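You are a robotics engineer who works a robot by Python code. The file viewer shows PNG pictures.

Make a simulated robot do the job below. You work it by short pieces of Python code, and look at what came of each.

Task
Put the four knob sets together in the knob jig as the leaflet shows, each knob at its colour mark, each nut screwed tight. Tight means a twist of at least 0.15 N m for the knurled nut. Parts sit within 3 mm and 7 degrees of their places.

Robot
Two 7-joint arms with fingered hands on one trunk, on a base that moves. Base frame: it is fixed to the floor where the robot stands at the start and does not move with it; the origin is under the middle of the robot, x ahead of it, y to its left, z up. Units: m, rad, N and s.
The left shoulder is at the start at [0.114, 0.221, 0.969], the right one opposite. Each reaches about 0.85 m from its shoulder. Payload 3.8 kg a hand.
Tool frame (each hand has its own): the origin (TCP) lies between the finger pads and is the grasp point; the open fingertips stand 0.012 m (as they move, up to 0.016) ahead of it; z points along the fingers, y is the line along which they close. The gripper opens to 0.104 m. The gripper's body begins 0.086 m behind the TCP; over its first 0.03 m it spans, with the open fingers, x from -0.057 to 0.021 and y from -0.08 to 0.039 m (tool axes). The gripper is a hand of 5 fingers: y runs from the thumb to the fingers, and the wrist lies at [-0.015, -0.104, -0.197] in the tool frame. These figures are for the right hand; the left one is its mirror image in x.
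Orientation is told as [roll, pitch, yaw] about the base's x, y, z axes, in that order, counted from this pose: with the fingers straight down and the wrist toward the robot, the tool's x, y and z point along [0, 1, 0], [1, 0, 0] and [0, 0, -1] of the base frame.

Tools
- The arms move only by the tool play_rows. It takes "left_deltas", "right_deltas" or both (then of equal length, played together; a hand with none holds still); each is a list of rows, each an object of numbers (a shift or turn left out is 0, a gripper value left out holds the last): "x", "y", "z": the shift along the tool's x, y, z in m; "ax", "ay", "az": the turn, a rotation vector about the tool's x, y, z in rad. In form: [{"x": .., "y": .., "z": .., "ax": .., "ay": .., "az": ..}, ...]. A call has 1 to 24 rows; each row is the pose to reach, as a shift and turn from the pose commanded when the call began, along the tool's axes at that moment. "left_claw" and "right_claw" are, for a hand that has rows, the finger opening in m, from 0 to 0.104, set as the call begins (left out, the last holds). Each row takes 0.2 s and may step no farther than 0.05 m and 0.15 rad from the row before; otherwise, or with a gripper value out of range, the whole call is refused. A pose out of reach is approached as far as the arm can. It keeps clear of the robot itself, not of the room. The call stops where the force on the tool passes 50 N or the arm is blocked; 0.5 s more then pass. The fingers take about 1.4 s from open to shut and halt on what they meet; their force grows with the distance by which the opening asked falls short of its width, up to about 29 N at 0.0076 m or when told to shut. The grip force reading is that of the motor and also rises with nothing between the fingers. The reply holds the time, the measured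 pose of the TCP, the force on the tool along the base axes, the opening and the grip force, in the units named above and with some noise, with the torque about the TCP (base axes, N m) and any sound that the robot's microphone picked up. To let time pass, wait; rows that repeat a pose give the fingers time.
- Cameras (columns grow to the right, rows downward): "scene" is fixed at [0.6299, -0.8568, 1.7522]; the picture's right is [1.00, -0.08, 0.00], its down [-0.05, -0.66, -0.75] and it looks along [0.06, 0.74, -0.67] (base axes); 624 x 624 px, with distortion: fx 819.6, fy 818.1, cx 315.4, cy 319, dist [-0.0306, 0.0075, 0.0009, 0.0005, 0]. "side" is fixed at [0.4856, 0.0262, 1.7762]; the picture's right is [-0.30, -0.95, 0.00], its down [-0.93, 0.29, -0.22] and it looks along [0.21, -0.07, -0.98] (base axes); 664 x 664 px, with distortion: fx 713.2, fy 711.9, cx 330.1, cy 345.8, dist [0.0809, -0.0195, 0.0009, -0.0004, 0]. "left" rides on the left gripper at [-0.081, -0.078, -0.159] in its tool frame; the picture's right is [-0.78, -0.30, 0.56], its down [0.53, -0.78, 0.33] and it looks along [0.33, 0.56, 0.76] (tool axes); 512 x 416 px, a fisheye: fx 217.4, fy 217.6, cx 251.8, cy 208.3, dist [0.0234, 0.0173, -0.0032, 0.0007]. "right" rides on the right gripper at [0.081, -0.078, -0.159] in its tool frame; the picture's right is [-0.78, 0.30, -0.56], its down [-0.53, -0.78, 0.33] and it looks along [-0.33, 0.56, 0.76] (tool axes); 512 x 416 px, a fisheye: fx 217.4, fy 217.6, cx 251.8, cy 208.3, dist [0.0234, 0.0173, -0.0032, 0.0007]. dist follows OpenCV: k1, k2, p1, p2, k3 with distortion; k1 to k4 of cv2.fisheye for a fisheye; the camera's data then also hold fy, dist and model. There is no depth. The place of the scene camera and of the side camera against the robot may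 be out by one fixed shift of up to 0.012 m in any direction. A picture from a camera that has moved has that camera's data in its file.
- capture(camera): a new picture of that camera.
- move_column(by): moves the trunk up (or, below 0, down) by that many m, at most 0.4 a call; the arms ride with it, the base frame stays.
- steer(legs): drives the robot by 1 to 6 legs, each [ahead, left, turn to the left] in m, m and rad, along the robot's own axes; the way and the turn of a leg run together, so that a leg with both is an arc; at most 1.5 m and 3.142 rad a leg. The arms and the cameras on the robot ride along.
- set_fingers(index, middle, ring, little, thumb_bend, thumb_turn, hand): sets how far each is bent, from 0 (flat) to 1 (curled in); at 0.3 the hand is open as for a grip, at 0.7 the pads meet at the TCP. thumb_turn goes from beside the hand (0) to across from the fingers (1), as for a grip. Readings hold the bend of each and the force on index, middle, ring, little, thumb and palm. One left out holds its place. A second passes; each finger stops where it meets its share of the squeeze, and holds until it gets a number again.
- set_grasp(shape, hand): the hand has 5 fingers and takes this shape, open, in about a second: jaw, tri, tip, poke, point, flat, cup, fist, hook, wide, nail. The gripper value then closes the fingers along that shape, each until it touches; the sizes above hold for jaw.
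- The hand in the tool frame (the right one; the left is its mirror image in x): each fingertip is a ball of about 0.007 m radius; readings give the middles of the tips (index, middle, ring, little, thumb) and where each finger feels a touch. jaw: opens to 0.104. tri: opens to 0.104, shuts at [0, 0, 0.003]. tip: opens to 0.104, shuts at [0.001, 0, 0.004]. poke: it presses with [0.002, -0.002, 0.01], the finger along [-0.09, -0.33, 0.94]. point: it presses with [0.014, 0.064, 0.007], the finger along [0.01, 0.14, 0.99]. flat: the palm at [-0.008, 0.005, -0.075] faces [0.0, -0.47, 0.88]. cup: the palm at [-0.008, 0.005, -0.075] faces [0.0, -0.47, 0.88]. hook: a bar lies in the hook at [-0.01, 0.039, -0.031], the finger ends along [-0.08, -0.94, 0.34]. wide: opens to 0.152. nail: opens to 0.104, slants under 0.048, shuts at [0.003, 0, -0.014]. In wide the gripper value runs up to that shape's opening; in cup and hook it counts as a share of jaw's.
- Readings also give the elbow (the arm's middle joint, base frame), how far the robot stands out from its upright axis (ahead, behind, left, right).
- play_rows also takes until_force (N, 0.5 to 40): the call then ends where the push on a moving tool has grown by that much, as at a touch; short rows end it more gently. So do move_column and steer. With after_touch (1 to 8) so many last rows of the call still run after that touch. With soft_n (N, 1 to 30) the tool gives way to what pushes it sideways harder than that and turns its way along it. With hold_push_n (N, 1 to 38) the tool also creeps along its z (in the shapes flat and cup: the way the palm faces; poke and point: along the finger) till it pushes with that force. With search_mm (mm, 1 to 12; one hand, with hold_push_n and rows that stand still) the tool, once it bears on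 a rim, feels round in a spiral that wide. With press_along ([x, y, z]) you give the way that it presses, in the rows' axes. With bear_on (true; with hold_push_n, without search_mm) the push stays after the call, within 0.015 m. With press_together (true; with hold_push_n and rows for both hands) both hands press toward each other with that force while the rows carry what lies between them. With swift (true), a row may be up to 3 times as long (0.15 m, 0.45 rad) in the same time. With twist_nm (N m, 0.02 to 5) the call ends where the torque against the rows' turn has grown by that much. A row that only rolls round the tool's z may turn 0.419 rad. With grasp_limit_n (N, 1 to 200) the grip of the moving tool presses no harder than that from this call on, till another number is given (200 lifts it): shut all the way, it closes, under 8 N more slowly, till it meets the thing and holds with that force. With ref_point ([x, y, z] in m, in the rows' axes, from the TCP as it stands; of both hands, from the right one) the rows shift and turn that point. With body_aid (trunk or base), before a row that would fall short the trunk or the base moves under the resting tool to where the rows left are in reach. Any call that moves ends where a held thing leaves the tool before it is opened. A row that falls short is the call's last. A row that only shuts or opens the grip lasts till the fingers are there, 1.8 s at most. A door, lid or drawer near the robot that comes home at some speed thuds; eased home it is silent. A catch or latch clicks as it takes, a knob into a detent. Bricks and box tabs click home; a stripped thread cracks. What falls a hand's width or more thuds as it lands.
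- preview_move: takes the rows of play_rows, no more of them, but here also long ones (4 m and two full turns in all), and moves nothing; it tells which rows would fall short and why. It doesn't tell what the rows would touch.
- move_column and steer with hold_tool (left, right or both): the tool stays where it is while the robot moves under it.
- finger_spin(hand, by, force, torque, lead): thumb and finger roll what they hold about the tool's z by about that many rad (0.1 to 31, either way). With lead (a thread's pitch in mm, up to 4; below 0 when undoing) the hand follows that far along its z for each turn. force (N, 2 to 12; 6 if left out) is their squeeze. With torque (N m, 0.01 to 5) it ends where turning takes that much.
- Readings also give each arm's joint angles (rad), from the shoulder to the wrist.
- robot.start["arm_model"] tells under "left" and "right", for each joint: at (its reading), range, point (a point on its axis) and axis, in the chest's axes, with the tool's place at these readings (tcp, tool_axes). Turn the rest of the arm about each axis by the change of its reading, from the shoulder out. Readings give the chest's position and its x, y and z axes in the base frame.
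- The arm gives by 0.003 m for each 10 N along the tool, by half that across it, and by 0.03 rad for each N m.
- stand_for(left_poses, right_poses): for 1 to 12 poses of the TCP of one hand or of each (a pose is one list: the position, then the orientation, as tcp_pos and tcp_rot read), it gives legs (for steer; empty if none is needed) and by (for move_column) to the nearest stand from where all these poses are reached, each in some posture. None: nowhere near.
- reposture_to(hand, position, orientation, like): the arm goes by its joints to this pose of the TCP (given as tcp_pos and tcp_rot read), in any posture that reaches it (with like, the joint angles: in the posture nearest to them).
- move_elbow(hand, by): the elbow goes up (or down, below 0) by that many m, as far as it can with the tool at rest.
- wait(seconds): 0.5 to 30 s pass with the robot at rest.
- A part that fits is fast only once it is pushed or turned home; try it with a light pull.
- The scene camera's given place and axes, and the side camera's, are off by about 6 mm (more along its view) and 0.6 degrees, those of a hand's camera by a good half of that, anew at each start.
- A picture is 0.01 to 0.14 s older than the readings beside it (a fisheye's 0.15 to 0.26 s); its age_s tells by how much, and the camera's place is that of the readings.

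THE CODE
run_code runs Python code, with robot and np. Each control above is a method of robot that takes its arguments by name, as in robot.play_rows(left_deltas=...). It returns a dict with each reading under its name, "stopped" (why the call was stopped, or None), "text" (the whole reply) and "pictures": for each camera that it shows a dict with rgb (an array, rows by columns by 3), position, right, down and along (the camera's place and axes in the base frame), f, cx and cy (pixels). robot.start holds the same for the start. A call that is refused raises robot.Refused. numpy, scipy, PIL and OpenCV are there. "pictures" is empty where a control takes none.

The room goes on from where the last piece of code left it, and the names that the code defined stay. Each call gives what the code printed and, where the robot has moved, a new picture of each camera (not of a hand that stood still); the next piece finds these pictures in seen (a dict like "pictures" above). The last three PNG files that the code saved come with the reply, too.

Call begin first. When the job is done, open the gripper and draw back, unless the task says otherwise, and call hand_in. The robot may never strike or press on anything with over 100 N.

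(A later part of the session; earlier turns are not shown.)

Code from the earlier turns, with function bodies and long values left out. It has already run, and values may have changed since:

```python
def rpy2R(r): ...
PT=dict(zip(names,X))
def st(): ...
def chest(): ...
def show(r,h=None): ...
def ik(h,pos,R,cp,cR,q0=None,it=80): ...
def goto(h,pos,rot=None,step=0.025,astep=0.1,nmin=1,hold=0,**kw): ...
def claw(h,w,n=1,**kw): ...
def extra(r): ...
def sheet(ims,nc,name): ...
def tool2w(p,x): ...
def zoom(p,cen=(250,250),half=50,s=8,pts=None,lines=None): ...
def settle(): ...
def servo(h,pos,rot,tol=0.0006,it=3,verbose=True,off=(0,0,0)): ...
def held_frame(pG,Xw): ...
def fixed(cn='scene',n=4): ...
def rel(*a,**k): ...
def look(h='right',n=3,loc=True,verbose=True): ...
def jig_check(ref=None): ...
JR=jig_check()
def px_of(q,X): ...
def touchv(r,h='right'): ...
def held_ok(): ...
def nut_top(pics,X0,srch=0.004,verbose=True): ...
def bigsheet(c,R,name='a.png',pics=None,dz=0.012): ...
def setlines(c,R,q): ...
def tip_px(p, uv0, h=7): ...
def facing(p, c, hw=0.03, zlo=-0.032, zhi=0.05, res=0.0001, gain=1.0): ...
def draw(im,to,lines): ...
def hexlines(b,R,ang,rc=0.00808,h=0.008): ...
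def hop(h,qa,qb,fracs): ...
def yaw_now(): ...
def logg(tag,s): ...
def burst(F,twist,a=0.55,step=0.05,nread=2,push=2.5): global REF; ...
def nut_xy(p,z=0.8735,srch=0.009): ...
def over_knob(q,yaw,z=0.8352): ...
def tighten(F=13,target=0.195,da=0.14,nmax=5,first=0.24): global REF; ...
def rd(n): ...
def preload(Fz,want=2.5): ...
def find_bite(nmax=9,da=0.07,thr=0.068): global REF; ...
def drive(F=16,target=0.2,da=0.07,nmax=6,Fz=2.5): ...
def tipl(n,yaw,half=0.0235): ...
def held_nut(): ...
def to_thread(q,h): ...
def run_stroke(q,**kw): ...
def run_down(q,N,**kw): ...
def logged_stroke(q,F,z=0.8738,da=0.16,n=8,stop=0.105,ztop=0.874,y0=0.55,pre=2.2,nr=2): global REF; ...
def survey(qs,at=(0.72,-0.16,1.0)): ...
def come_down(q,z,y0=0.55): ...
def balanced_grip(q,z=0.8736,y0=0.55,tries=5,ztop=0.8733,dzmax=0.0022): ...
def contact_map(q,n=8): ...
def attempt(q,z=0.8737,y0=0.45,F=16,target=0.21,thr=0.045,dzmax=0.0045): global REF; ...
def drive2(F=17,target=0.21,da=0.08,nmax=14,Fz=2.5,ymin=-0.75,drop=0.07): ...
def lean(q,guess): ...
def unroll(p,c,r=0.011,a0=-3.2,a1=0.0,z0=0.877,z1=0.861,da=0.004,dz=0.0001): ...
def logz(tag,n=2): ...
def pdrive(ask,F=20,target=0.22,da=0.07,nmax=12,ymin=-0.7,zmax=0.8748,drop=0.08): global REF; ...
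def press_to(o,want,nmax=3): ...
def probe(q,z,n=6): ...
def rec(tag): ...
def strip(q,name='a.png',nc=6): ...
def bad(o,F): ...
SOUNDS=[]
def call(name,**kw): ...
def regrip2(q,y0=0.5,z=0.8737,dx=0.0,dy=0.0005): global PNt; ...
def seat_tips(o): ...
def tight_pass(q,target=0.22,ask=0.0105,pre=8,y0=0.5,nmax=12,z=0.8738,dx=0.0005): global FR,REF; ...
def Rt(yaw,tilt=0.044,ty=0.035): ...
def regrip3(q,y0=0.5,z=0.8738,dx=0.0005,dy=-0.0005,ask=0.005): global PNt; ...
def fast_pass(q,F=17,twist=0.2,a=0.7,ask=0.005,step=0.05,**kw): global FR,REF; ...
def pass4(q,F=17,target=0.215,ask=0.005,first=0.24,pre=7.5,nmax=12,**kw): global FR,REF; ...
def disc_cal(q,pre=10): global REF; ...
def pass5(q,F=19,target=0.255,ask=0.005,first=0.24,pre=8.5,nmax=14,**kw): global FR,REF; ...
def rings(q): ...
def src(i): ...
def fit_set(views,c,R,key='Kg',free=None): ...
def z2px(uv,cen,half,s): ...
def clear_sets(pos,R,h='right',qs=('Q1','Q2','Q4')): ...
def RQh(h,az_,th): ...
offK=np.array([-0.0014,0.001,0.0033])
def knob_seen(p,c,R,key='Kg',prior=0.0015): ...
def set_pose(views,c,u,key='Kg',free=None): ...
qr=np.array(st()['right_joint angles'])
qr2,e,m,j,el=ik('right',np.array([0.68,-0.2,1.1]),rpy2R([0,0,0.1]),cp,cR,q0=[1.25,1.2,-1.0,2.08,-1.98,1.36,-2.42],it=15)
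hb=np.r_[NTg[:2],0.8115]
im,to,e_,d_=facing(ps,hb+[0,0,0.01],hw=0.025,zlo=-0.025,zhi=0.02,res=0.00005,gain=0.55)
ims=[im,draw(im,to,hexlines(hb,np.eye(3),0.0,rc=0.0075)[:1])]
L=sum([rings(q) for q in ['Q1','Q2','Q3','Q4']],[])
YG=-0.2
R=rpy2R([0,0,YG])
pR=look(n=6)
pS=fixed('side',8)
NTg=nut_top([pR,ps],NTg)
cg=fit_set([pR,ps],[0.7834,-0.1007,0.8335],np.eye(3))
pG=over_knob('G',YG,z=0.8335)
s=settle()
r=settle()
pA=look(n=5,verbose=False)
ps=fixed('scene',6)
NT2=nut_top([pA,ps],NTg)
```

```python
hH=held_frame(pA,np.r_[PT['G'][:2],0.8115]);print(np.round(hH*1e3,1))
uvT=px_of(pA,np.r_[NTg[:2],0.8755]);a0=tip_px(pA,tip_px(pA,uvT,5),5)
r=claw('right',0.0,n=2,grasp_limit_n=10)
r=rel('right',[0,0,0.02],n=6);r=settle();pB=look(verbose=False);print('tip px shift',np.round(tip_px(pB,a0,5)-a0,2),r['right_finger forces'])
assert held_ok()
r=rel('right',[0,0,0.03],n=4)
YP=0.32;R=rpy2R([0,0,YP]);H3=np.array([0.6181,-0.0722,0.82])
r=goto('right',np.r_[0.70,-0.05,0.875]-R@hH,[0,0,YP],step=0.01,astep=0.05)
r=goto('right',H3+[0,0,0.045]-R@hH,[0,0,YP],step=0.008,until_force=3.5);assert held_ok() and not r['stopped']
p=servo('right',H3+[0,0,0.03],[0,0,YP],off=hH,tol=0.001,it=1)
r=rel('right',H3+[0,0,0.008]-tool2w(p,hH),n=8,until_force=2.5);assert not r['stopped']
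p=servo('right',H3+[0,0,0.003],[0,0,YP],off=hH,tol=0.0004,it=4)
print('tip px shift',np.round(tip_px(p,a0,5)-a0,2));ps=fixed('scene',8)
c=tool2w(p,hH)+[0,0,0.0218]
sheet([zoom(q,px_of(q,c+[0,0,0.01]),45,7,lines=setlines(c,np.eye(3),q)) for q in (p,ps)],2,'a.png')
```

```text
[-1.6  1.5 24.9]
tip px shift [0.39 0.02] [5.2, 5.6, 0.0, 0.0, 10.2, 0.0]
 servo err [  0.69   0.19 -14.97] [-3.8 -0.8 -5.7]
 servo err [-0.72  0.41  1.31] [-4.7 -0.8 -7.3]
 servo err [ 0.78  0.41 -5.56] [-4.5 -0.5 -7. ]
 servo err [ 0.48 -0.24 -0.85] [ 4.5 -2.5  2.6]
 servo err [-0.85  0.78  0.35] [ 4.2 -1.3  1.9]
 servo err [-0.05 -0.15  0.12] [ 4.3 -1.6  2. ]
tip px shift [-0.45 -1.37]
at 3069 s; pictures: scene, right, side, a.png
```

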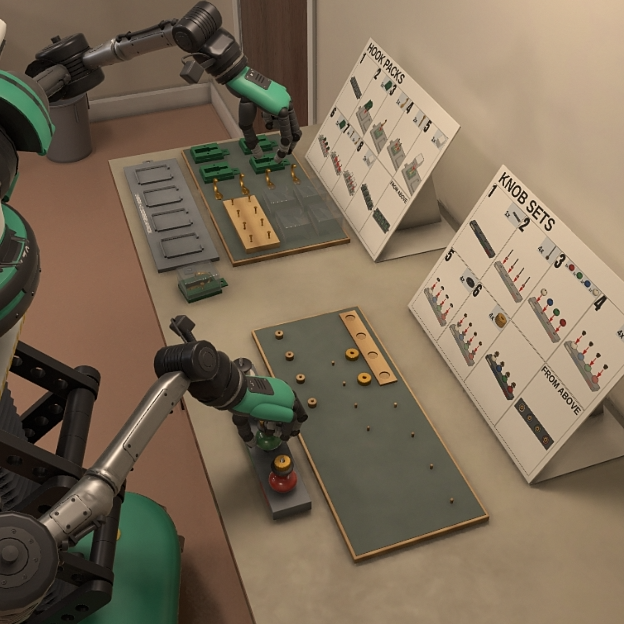

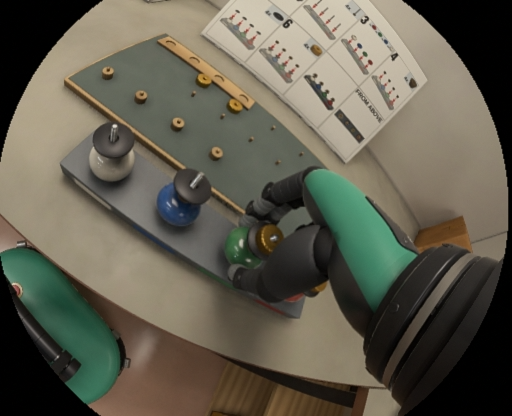

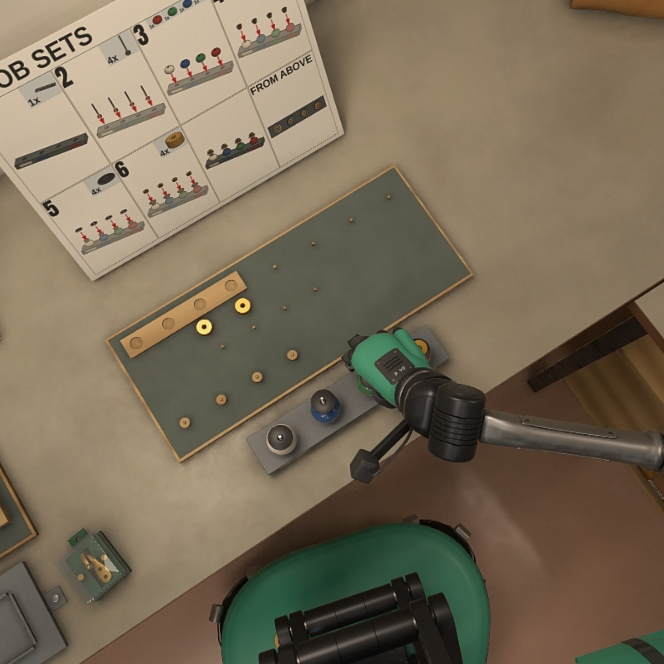

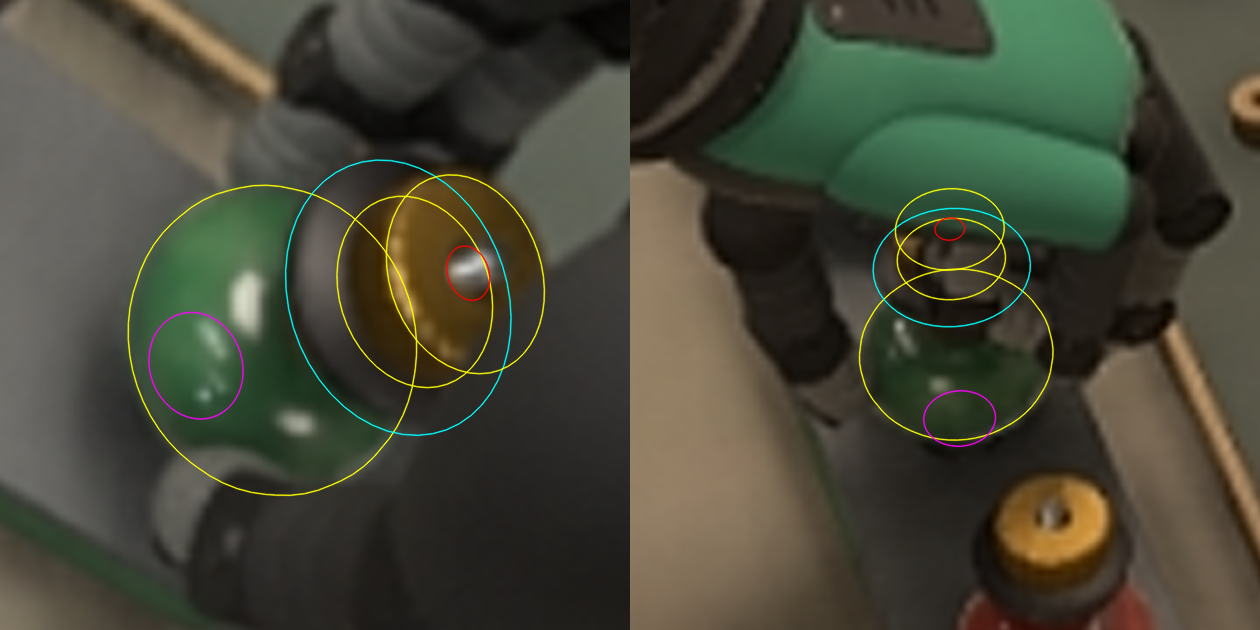

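```python
r=rel('right',[0,0,-0.011],n=14,until_force=1.8);print(r['stopped']);r=call('wait',seconds=1.0);print(r['right_mean force'],r['right_moment'],r['right_finger forces'])
p=look(n=4,verbose=False);b=tool2w(p,hH);print('head',np.round((b-H3)*1e3,2),'tip px shift',np.round(tip_px(p,a0,5)-a0,2))
ps=fixed('scene',8);c=b+[0,0,0.0218]
sheet([zoom(q,px_of(q,c+[0,0,0.01]),45,7,lines=setlines(c,np.eye(3),q)) for q in (p,ps)],2,'a.png')
```

```text
stopped in row 6 (right hand): the force on the tool changed by as much as was asked; the commanded pose now lies on the row's line, as far along as the tool got
[-0.3, -0.06, -1.38] [-0.01, 0.01, -0.01] [4.7, 5.5, 0.1, 0.1, 9.8, 0.0]
head [ 0.06  0.59 -0.71] tip px shift [-0.54 -1.01]
at 3072 s; pictures: scene, right, side, a.png
```

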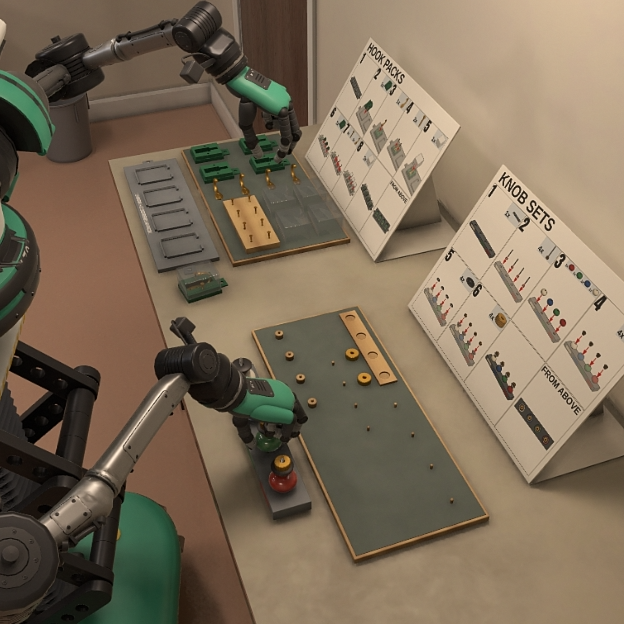

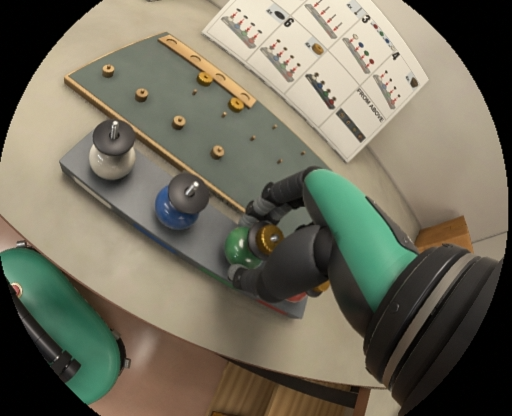

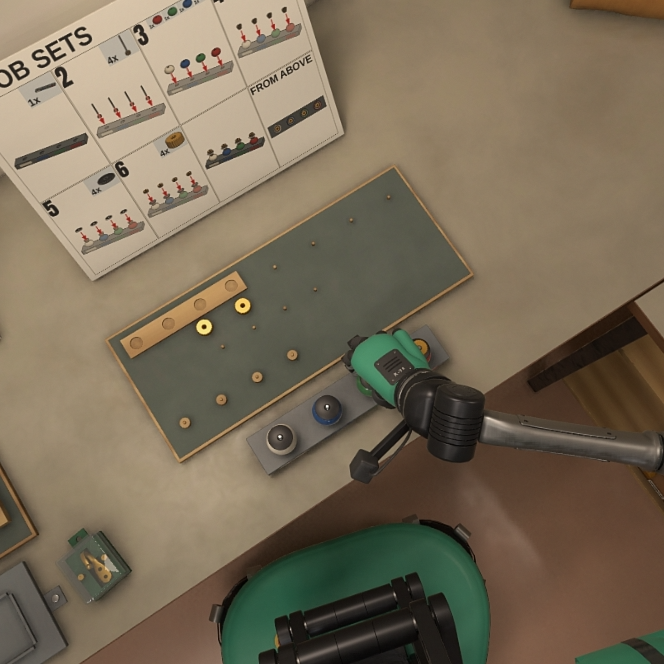

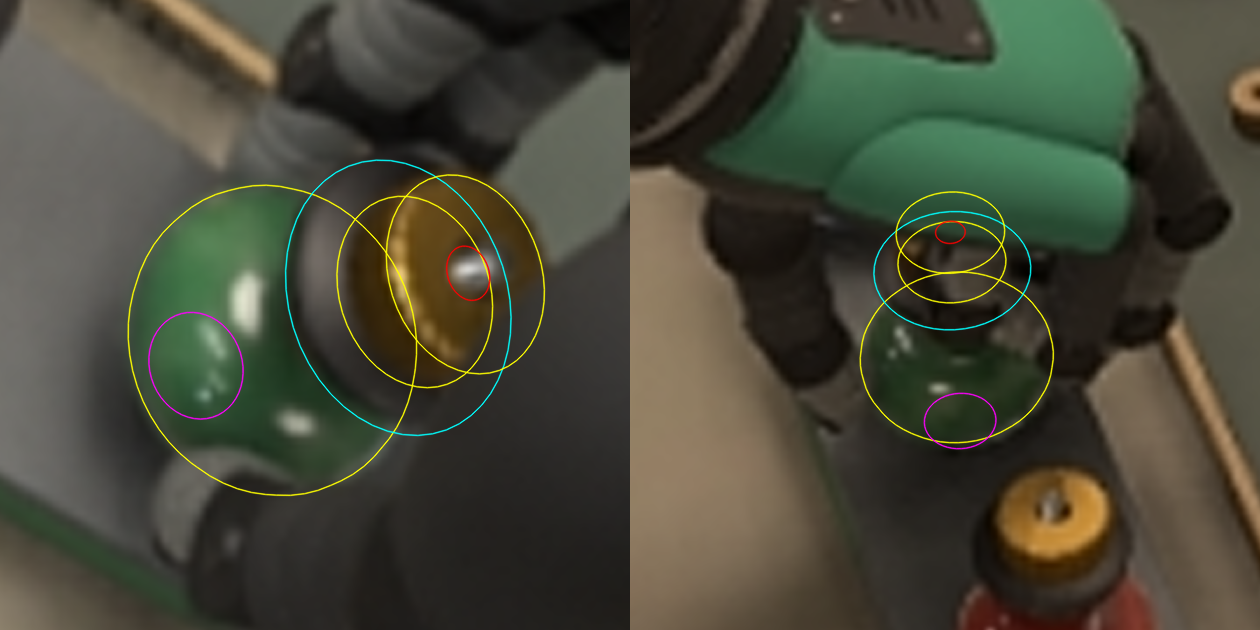

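```python
r=rel('right',[0,-0.0003,-0.0075],n=12,until_force=2.2);print(r['stopped']);r=call('wait',seconds=1.0);print(r['right_mean force'],r['right_moment'],r['right_finger forces'])
p=look(n=4,verbose=False);b=tool2w(p,hH);print('head',np.round((b-H3)*1e3,2),'tip px shift',np.round(tip_px(p,a0,5)-a0,2))
ps=fixed('scene',8);c=b+[0,0,0.0218]
sheet([zoom(q,px_of(q,c+[0,0,0.01]),45,7,lines=setlines(c,np.eye(3),q)) for q in (p,ps)],2,'a.png')
```

```text
stopped in row 4 (right hand): the force on the tool changed by as much as was asked; the commanded pose now lies on the row's line, as far along as the tool got
[-0.82, 0.21, -0.91] [0.04, 0.02, -0.01] [4.9, 5.1, 0.0, 0.0, 9.8, 0.0]
head [ 0.16  0.66 -0.8 ] tip px shift [ 0.15 -1.05]
at 3074 s; pictures: scene, side, a.png
```

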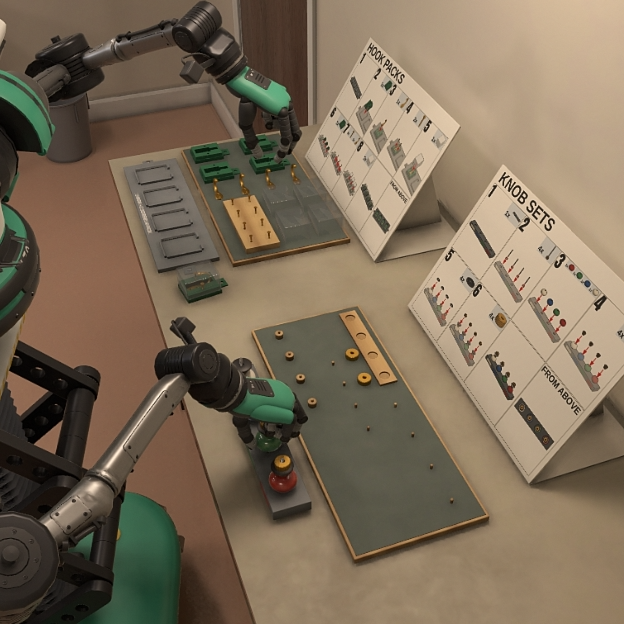

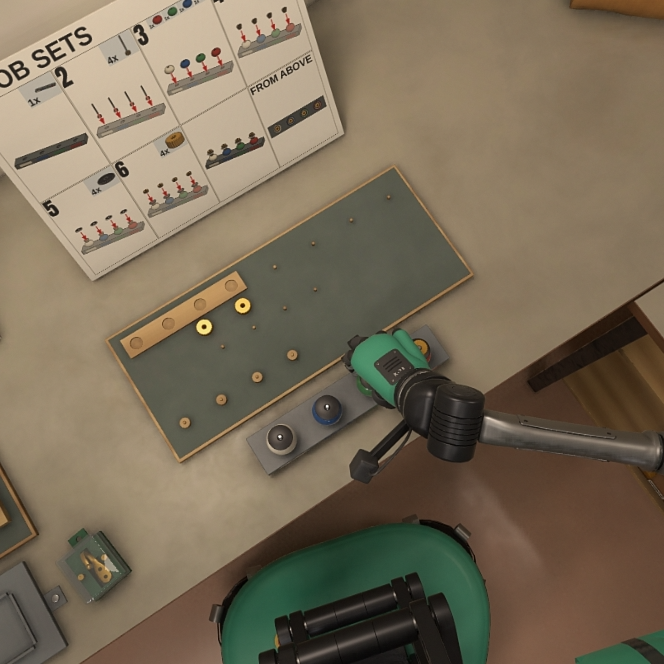

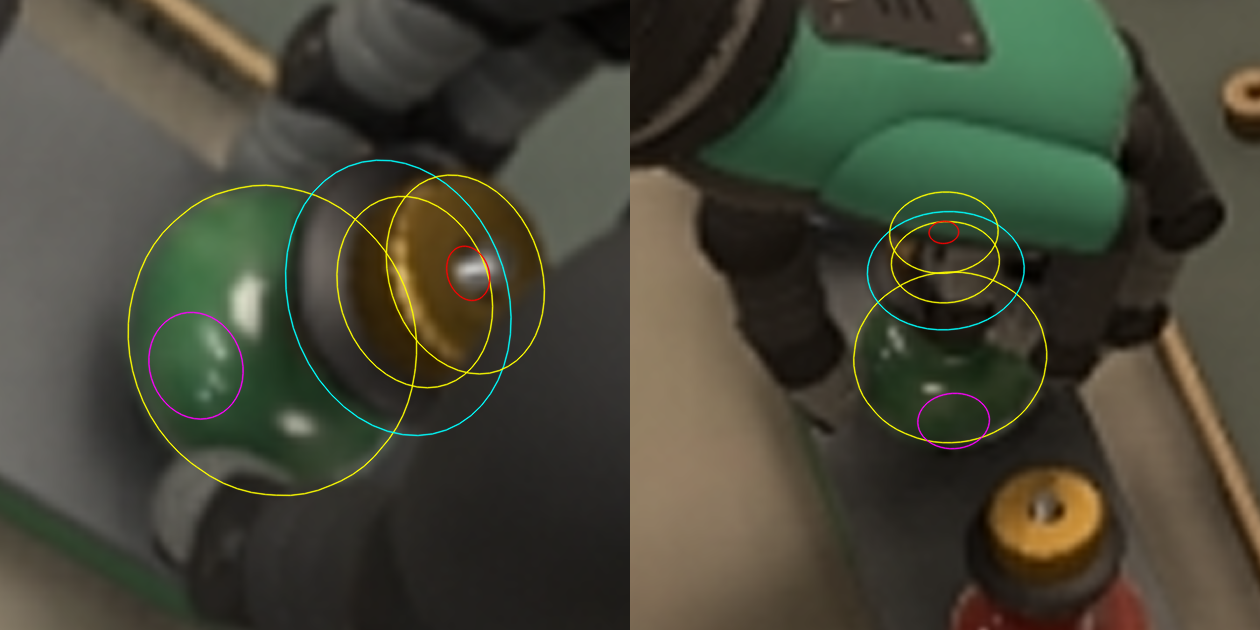

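```python
def try_in(yaw,dxy=(0,0)):
    rel('right',[0,0,0.003],n=2)
    goto('right',H3+[dxy[0],dxy[1],0.0025]-rpy2R([0,0,yaw])@hH,[0,0,yaw],astep=0.08) if abs(yaw-yaw_now())>0.03 else None
    p=servo('right',H3+[dxy[0],dxy[1],0.002],[0,0,yaw],off=hH,tol=0.0004,it=5,verbose=False);b0=tool2w(p,hH)
    r=rel('right',[0,0,-0.0105],n=14,until_force=2.5);r2=call('wait',seconds=0.5)
    p=look(n=3,verbose=False);b=tool2w(p,hH);print('yaw %.2f'%yaw,'from',np.round((b0-H3)*1e3,1),'to',np.round((b-H3)*1e3,1),'stop' if r['stopped'] else '',r2['right_force'],'tip',np.round(tip_px(p,a0,5)-a0,1));assert held_ok();return b[2]-0.82<-0.003,p
for yw in [0.32,0.12,0.52,-0.08]:
    ok,p=try_in(yw,(0,-0.0002))
    if ok: break
ps=fixed('scene',8);c=tool2w(p,hH)+[0,0,0.0218]
sheet([zoom(q,px_of(q,c+[0,0,0.01]),45,7,lines=setlines(c,np.eye(3),q)) for q in (p,ps)],2,'a.png')
```

```text
yaw 0.32 from [-0.2 -0.2  2.2] to [-0.3  0.7 -0.6] stop [-0.4, 0.3, -1.6] tip [-0.3 -0.4]
yaw 0.12 from [ 0.4 -0.5  2.2] to [ 1.  -0.1  0.5] stop [-0.5, 0.6, -0.9] tip [-0.3  0.4]
yaw 0.52 from [ 0.1 -0.4  2. ] to [ 0.3 -0.6 -1.1] stop [0.3, 2.1, -0.2] tip [2.6 0.4]
yaw -0.08 from [-0.1 -0.2  2. ] to [0.3 0.4 0.5] stop [0.1, 0.4, -0.6] tip [0.2 0.4]
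at 3106 s; pictures: scene, right, side, a.png
```

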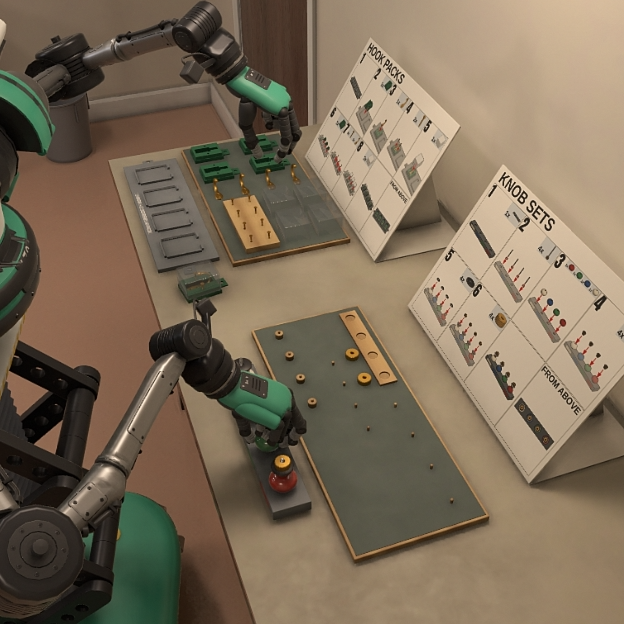

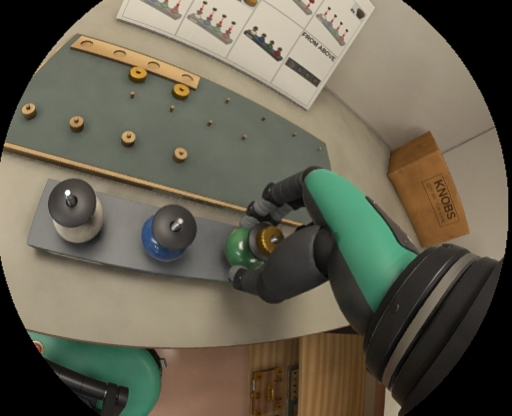

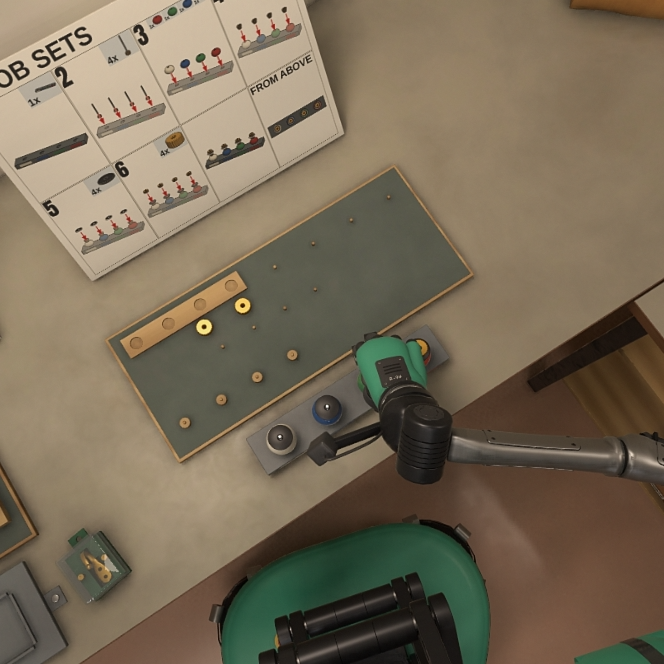

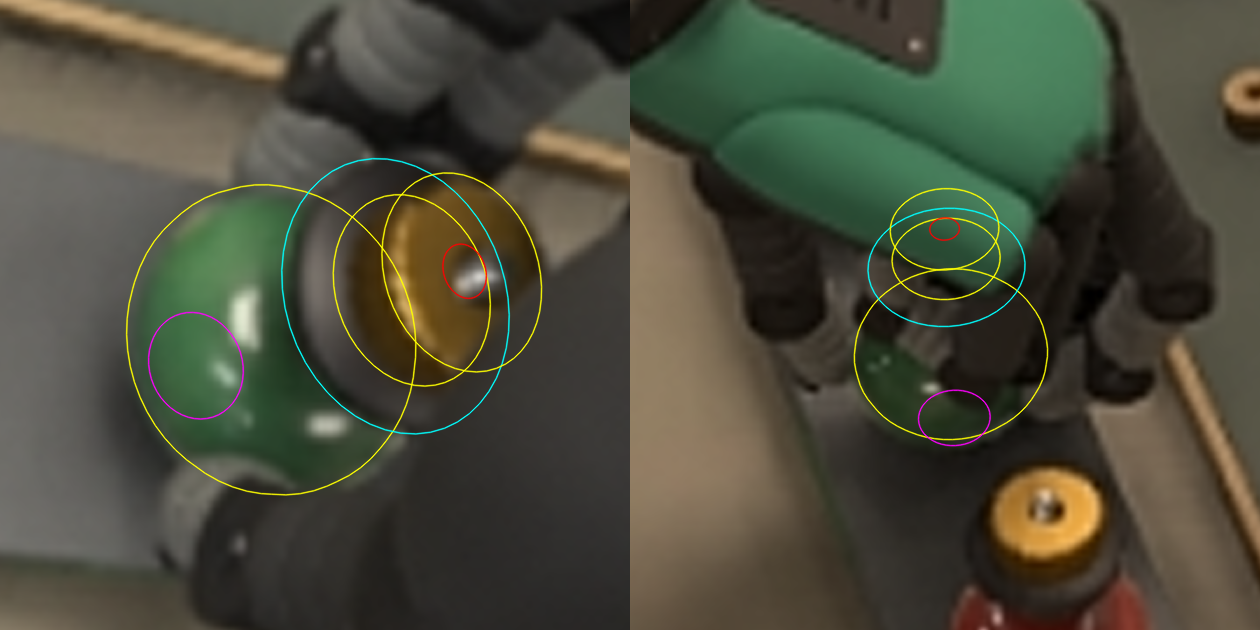

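```python
for yw,dxy in [(0.48,(0,0.0009)),(0.6,(0,0.0009))]:
    ok,p=try_in(yw,dxy)
    if ok: break
ps=fixed('scene',8);c=tool2w(p,hH)+[0,0,0.0218]
sheet([zoom(q,px_of(q,c+[0,0,0.01]),45,7,lines=setlines(c,np.eye(3),q)) for q in (p,ps)],2,'a.png')
```

```text
yaw 0.48 from [0.4 0.8 2.3] to [ 0.4  0.5 -7.6]  [0.3, -0.5, -1.1] tip [ 0.5 -0.1]
at 3115 s; pictures: scene, right, side, a.png
```

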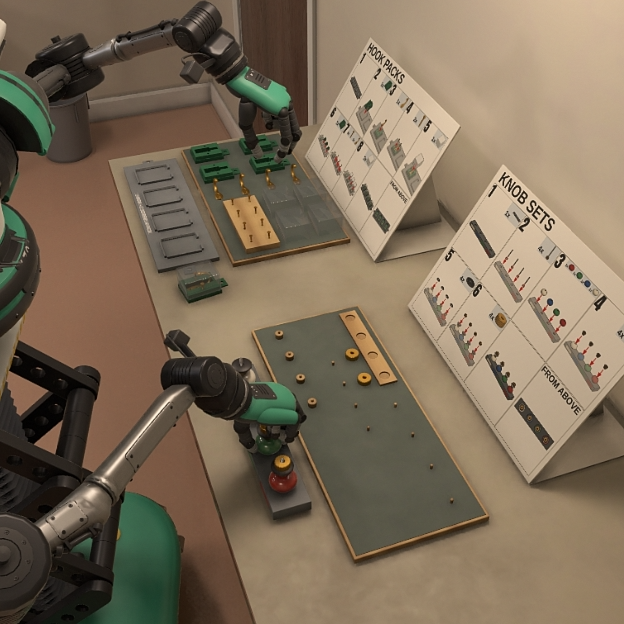

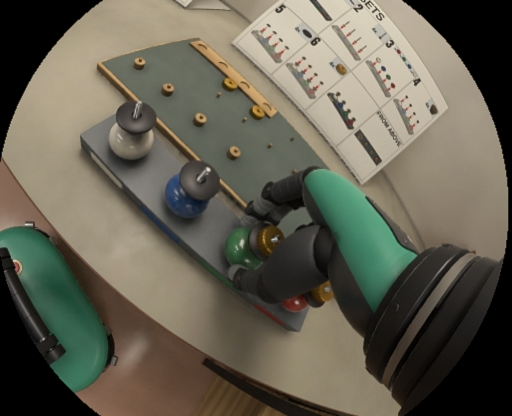

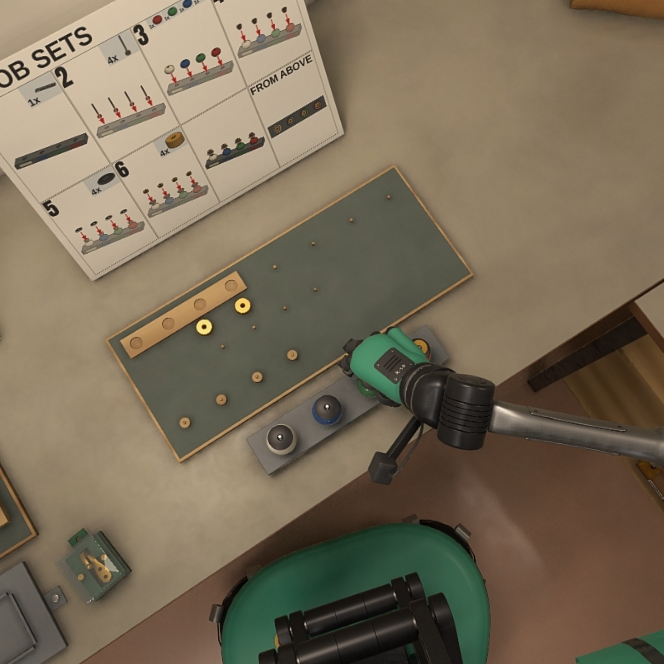

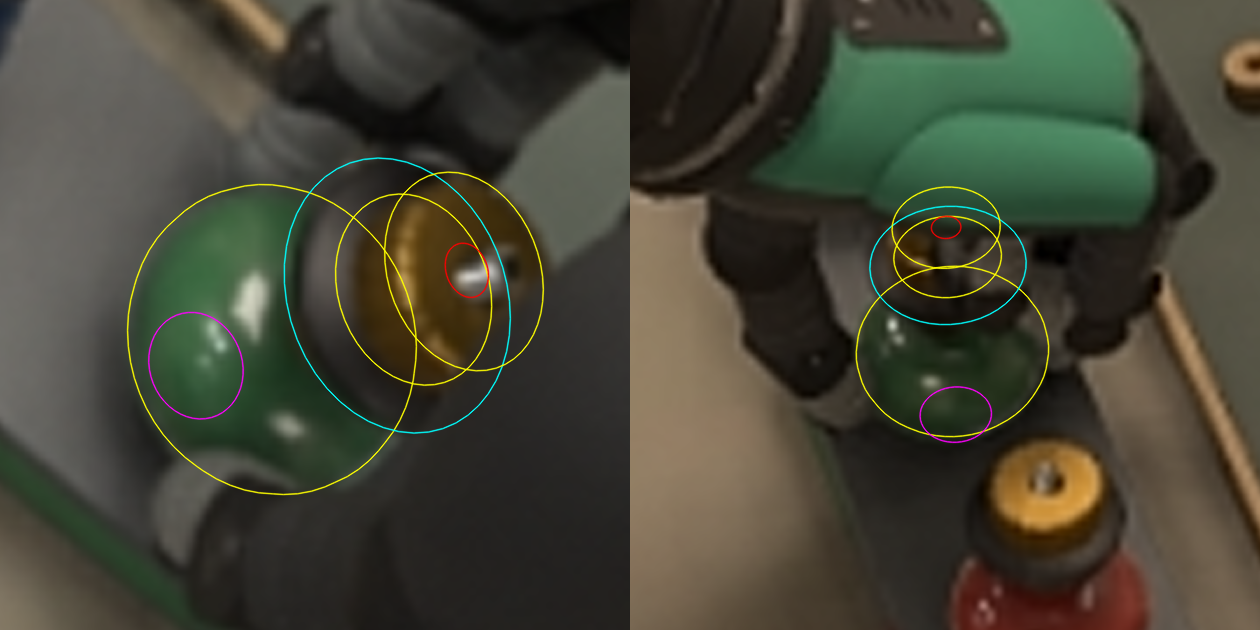

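```python
r=rel('right',[0,0,-0.002],n=4,until_force=2.0);print(r['stopped'],r['right_force'])
r=claw('right',0.0,n=3,grasp_limit_n=4);r=claw('right',0.0,n=3,grasp_limit_n=2);r=claw('right',0.053,n=4);r=settle();print(r['right_finger forces'],r['right_force'])
r=rel('right',[0,0,0.06],n=12,until_force=2.5);assert not r['stopped']
out,pR,ps,pS=survey(['Q3','Q4']);print(jig_check(JR))
L=sum([rings(q) for q in ['Q1','Q2','Q3','Q4']],[])
sheet([zoom(ps,(250,440),90,5,lines=L),zoom(pS,(350,400),90,5,lines=L)],2,'a.png')
```

```text
stopped in row 4 (right hand): the force on the tool changed by as much as was asked; the commanded pose now lies on the row's line, as far along as the tool got [0.3, 0.4, -0.6]
[0.0, 0.0, 0.1, 0.0, 0.0, 0.0] [0.4, 0.6, -0.3]
  nut top [ 0.6177 -0.0731  0.8739] [('right', [0.35, -0.2], 10.6, np.float64(7.8)), ('side', [-0.04, 0.16], 10.5, np.float64(8.2)), ('scene', [-0.28, 0.14], 10.5, np.float64(7.1))]
Q3 [-0.38 -1.  ] top 0.8739
  nut top [ 0.6364 -0.1406  0.8739] [('right', [0.3, -0.35], 10.6, np.float64(7.3)), ('side', [0.04, 0.33], 10.6, np.float64(7.3)), ('scene', [-0.36, 0.02], 10.6, np.float64(7.5))]
Q4 [-0.1  -0.92] top 0.8739
[[-0.33, -0.2], [0.22, 0.29]]
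at 3128 s; pictures: scene, right, side, a.png
```

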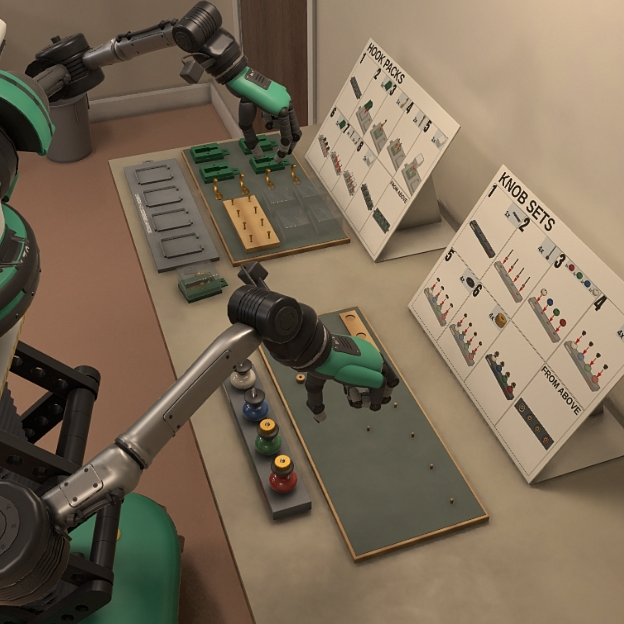

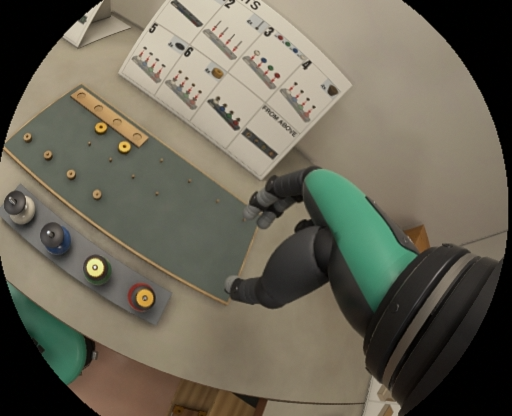

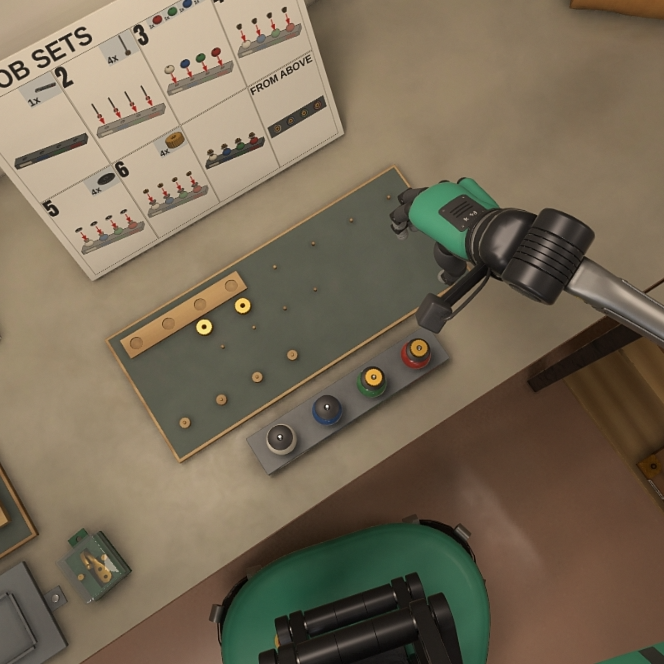

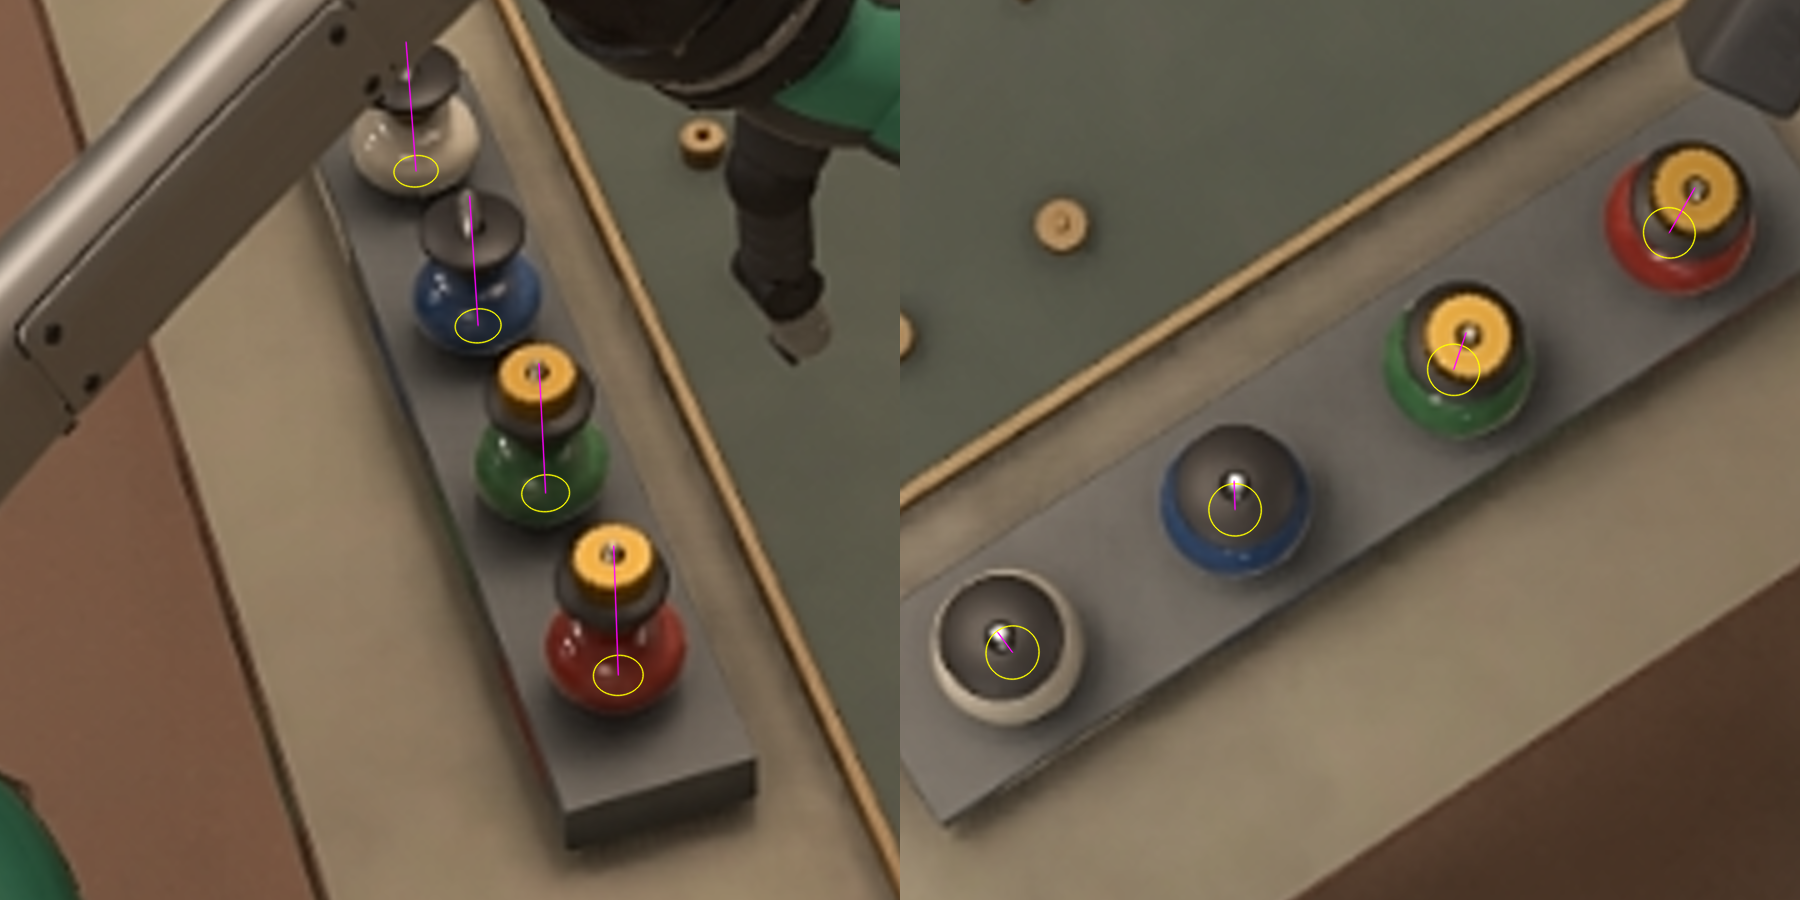

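```python
print(SOUNDS)
for n in ['N1','N2']: nut_top([pR,pS,ps],PT[n]);print(n,PT[n])
r=goto('right',[0.66,-0.27,1.02],[0,0,0.2],step=0.025,right_claw=0.033);show(r,'right')
cp,cR=chest();ql=np.array(st()['left_joint angles'])
for nm,pos in [('N1',PT['N1']+[0,0,.002]),('N2',PT['N2']+[0,0,.002]),('Q1',np.r_[PT['Q1'][:2],0.88]),('Q2',np.r_[PT['Q2'][:2],0.88])]:
    for yw in (-0.3,-1.45,-2.2):
        q,e,m,j,el=ik('left',pos,rpy2R([0,0,yw]),cp,cR,q0=ql,it=40);print(nm,yw,np.round(q,2),round(e,4),round(m,2),j,np.round(el,2))
sheet([zoom(q,px_of(q,(PT['N1']+PT['N2'])/2),50,8) for q in (pS,pR)],2,'a.png')
```

```text
[]
  nut top [0.7609 0.1205 0.8218] [('right', [0.22, 0.09], 10.7, np.float64(5.6)), ('side', [-0.02, -0.01], 10.5, np.float64(8.1)), ('scene', [1.43, 0.52], 10.6, np.float64(0.8))]
N1 [0.7609 0.1204 0.822 ]
  nut top [0.7745 0.0623 0.8217] [('right', [0.08, -0.06], 10.6, np.float64(5.9)), ('side', [-0.13, 0.05], 10.5, np.float64(8.2)), ('scene', [0.02, 2.01], 11.2, np.float64(-0.1))]
N2 [0.7743 0.0623 0.822 ]
t=3129.5 stopped=None
 right pos [ 0.6619 -0.2689  1.0242] rot [ 0.    -0.003  0.193] F [0.6, 0.2, 0.1] M [-0.02, 0.03, -0.03] w 0.0345 gf 0.0 ff [0.0, 0.0, 0.0, 0.0, 0.0, 0.0] q [ 1.13  1.46 -0.86  2.08 -1.81  1.14 -2.7 ]
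N1 -0.3 [ 0.97  0.54 -1.07  1.57  0.61 -1.1   0.63] 0.0 0.91 5 [0.43 0.4  1.02]
N1 -1.45 [ 1.12  0.42 -1.02  1.07  1.54 -1.2  -1.05] 0.0 0.81 5 [0.47 0.36 1.04]
N1 -2.2 [ 1.42 -0.09 -1.08  0.05  1.6  -1.65 -2.11] 0.0115 0.01 3 [0.51 0.22 1.12]
N2 -0.3 [ 1.05  0.38 -1.15  1.43  0.58 -1.1   0.69] 0.0 0.78 1 [0.46 0.35 1.02]
N2 -1.45 [ 1.18  0.25 -1.07  0.9   1.52 -1.16 -1.04] 0.0 0.65 1 [0.48 0.32 1.05]
N2 -2.2 [ 1.32  0.02 -1.09  0.46  1.6  -1.55 -1.85] 0.0284 0.42 1 [0.5  0.25 1.09]
Q1 -0.3 [ 0.99  0.67 -1.27  2.24  0.47 -1.49  1.11] 0.0 0.27 3 [0.42 0.43 1.03]
Q1 -1.45 [ 0.95  0.73 -1.06  1.99  1.32 -1.15 -0.39] 0.0 0.52 3 [0.41 0.44 1.03]
Q1 -2.2 [ 1.19  0.57 -1.24  1.66  1.77 -1.41 -1.21] 0.0 0.59 5 [0.46 0.4  1.06]
Q2 -0.3 [ 1.12  0.43 -1.38  2.04  0.49 -1.5   1.19] 0.0 0.47 3 [0.46 0.36 1.04]
Q2 -1.45 [ 1.07  0.52 -1.18  1.83  1.26 -1.13 -0.31] 0.0 0.69 3 [0.45 0.39 1.03]
Q2 -2.2 [ 1.25  0.35 -1.29  1.46  1.75 -1.38 -1.19] 0.0 0.62 5 [0.49 0.34 1.07]
at 3130 s; pictures: scene, right, side, a.png
```

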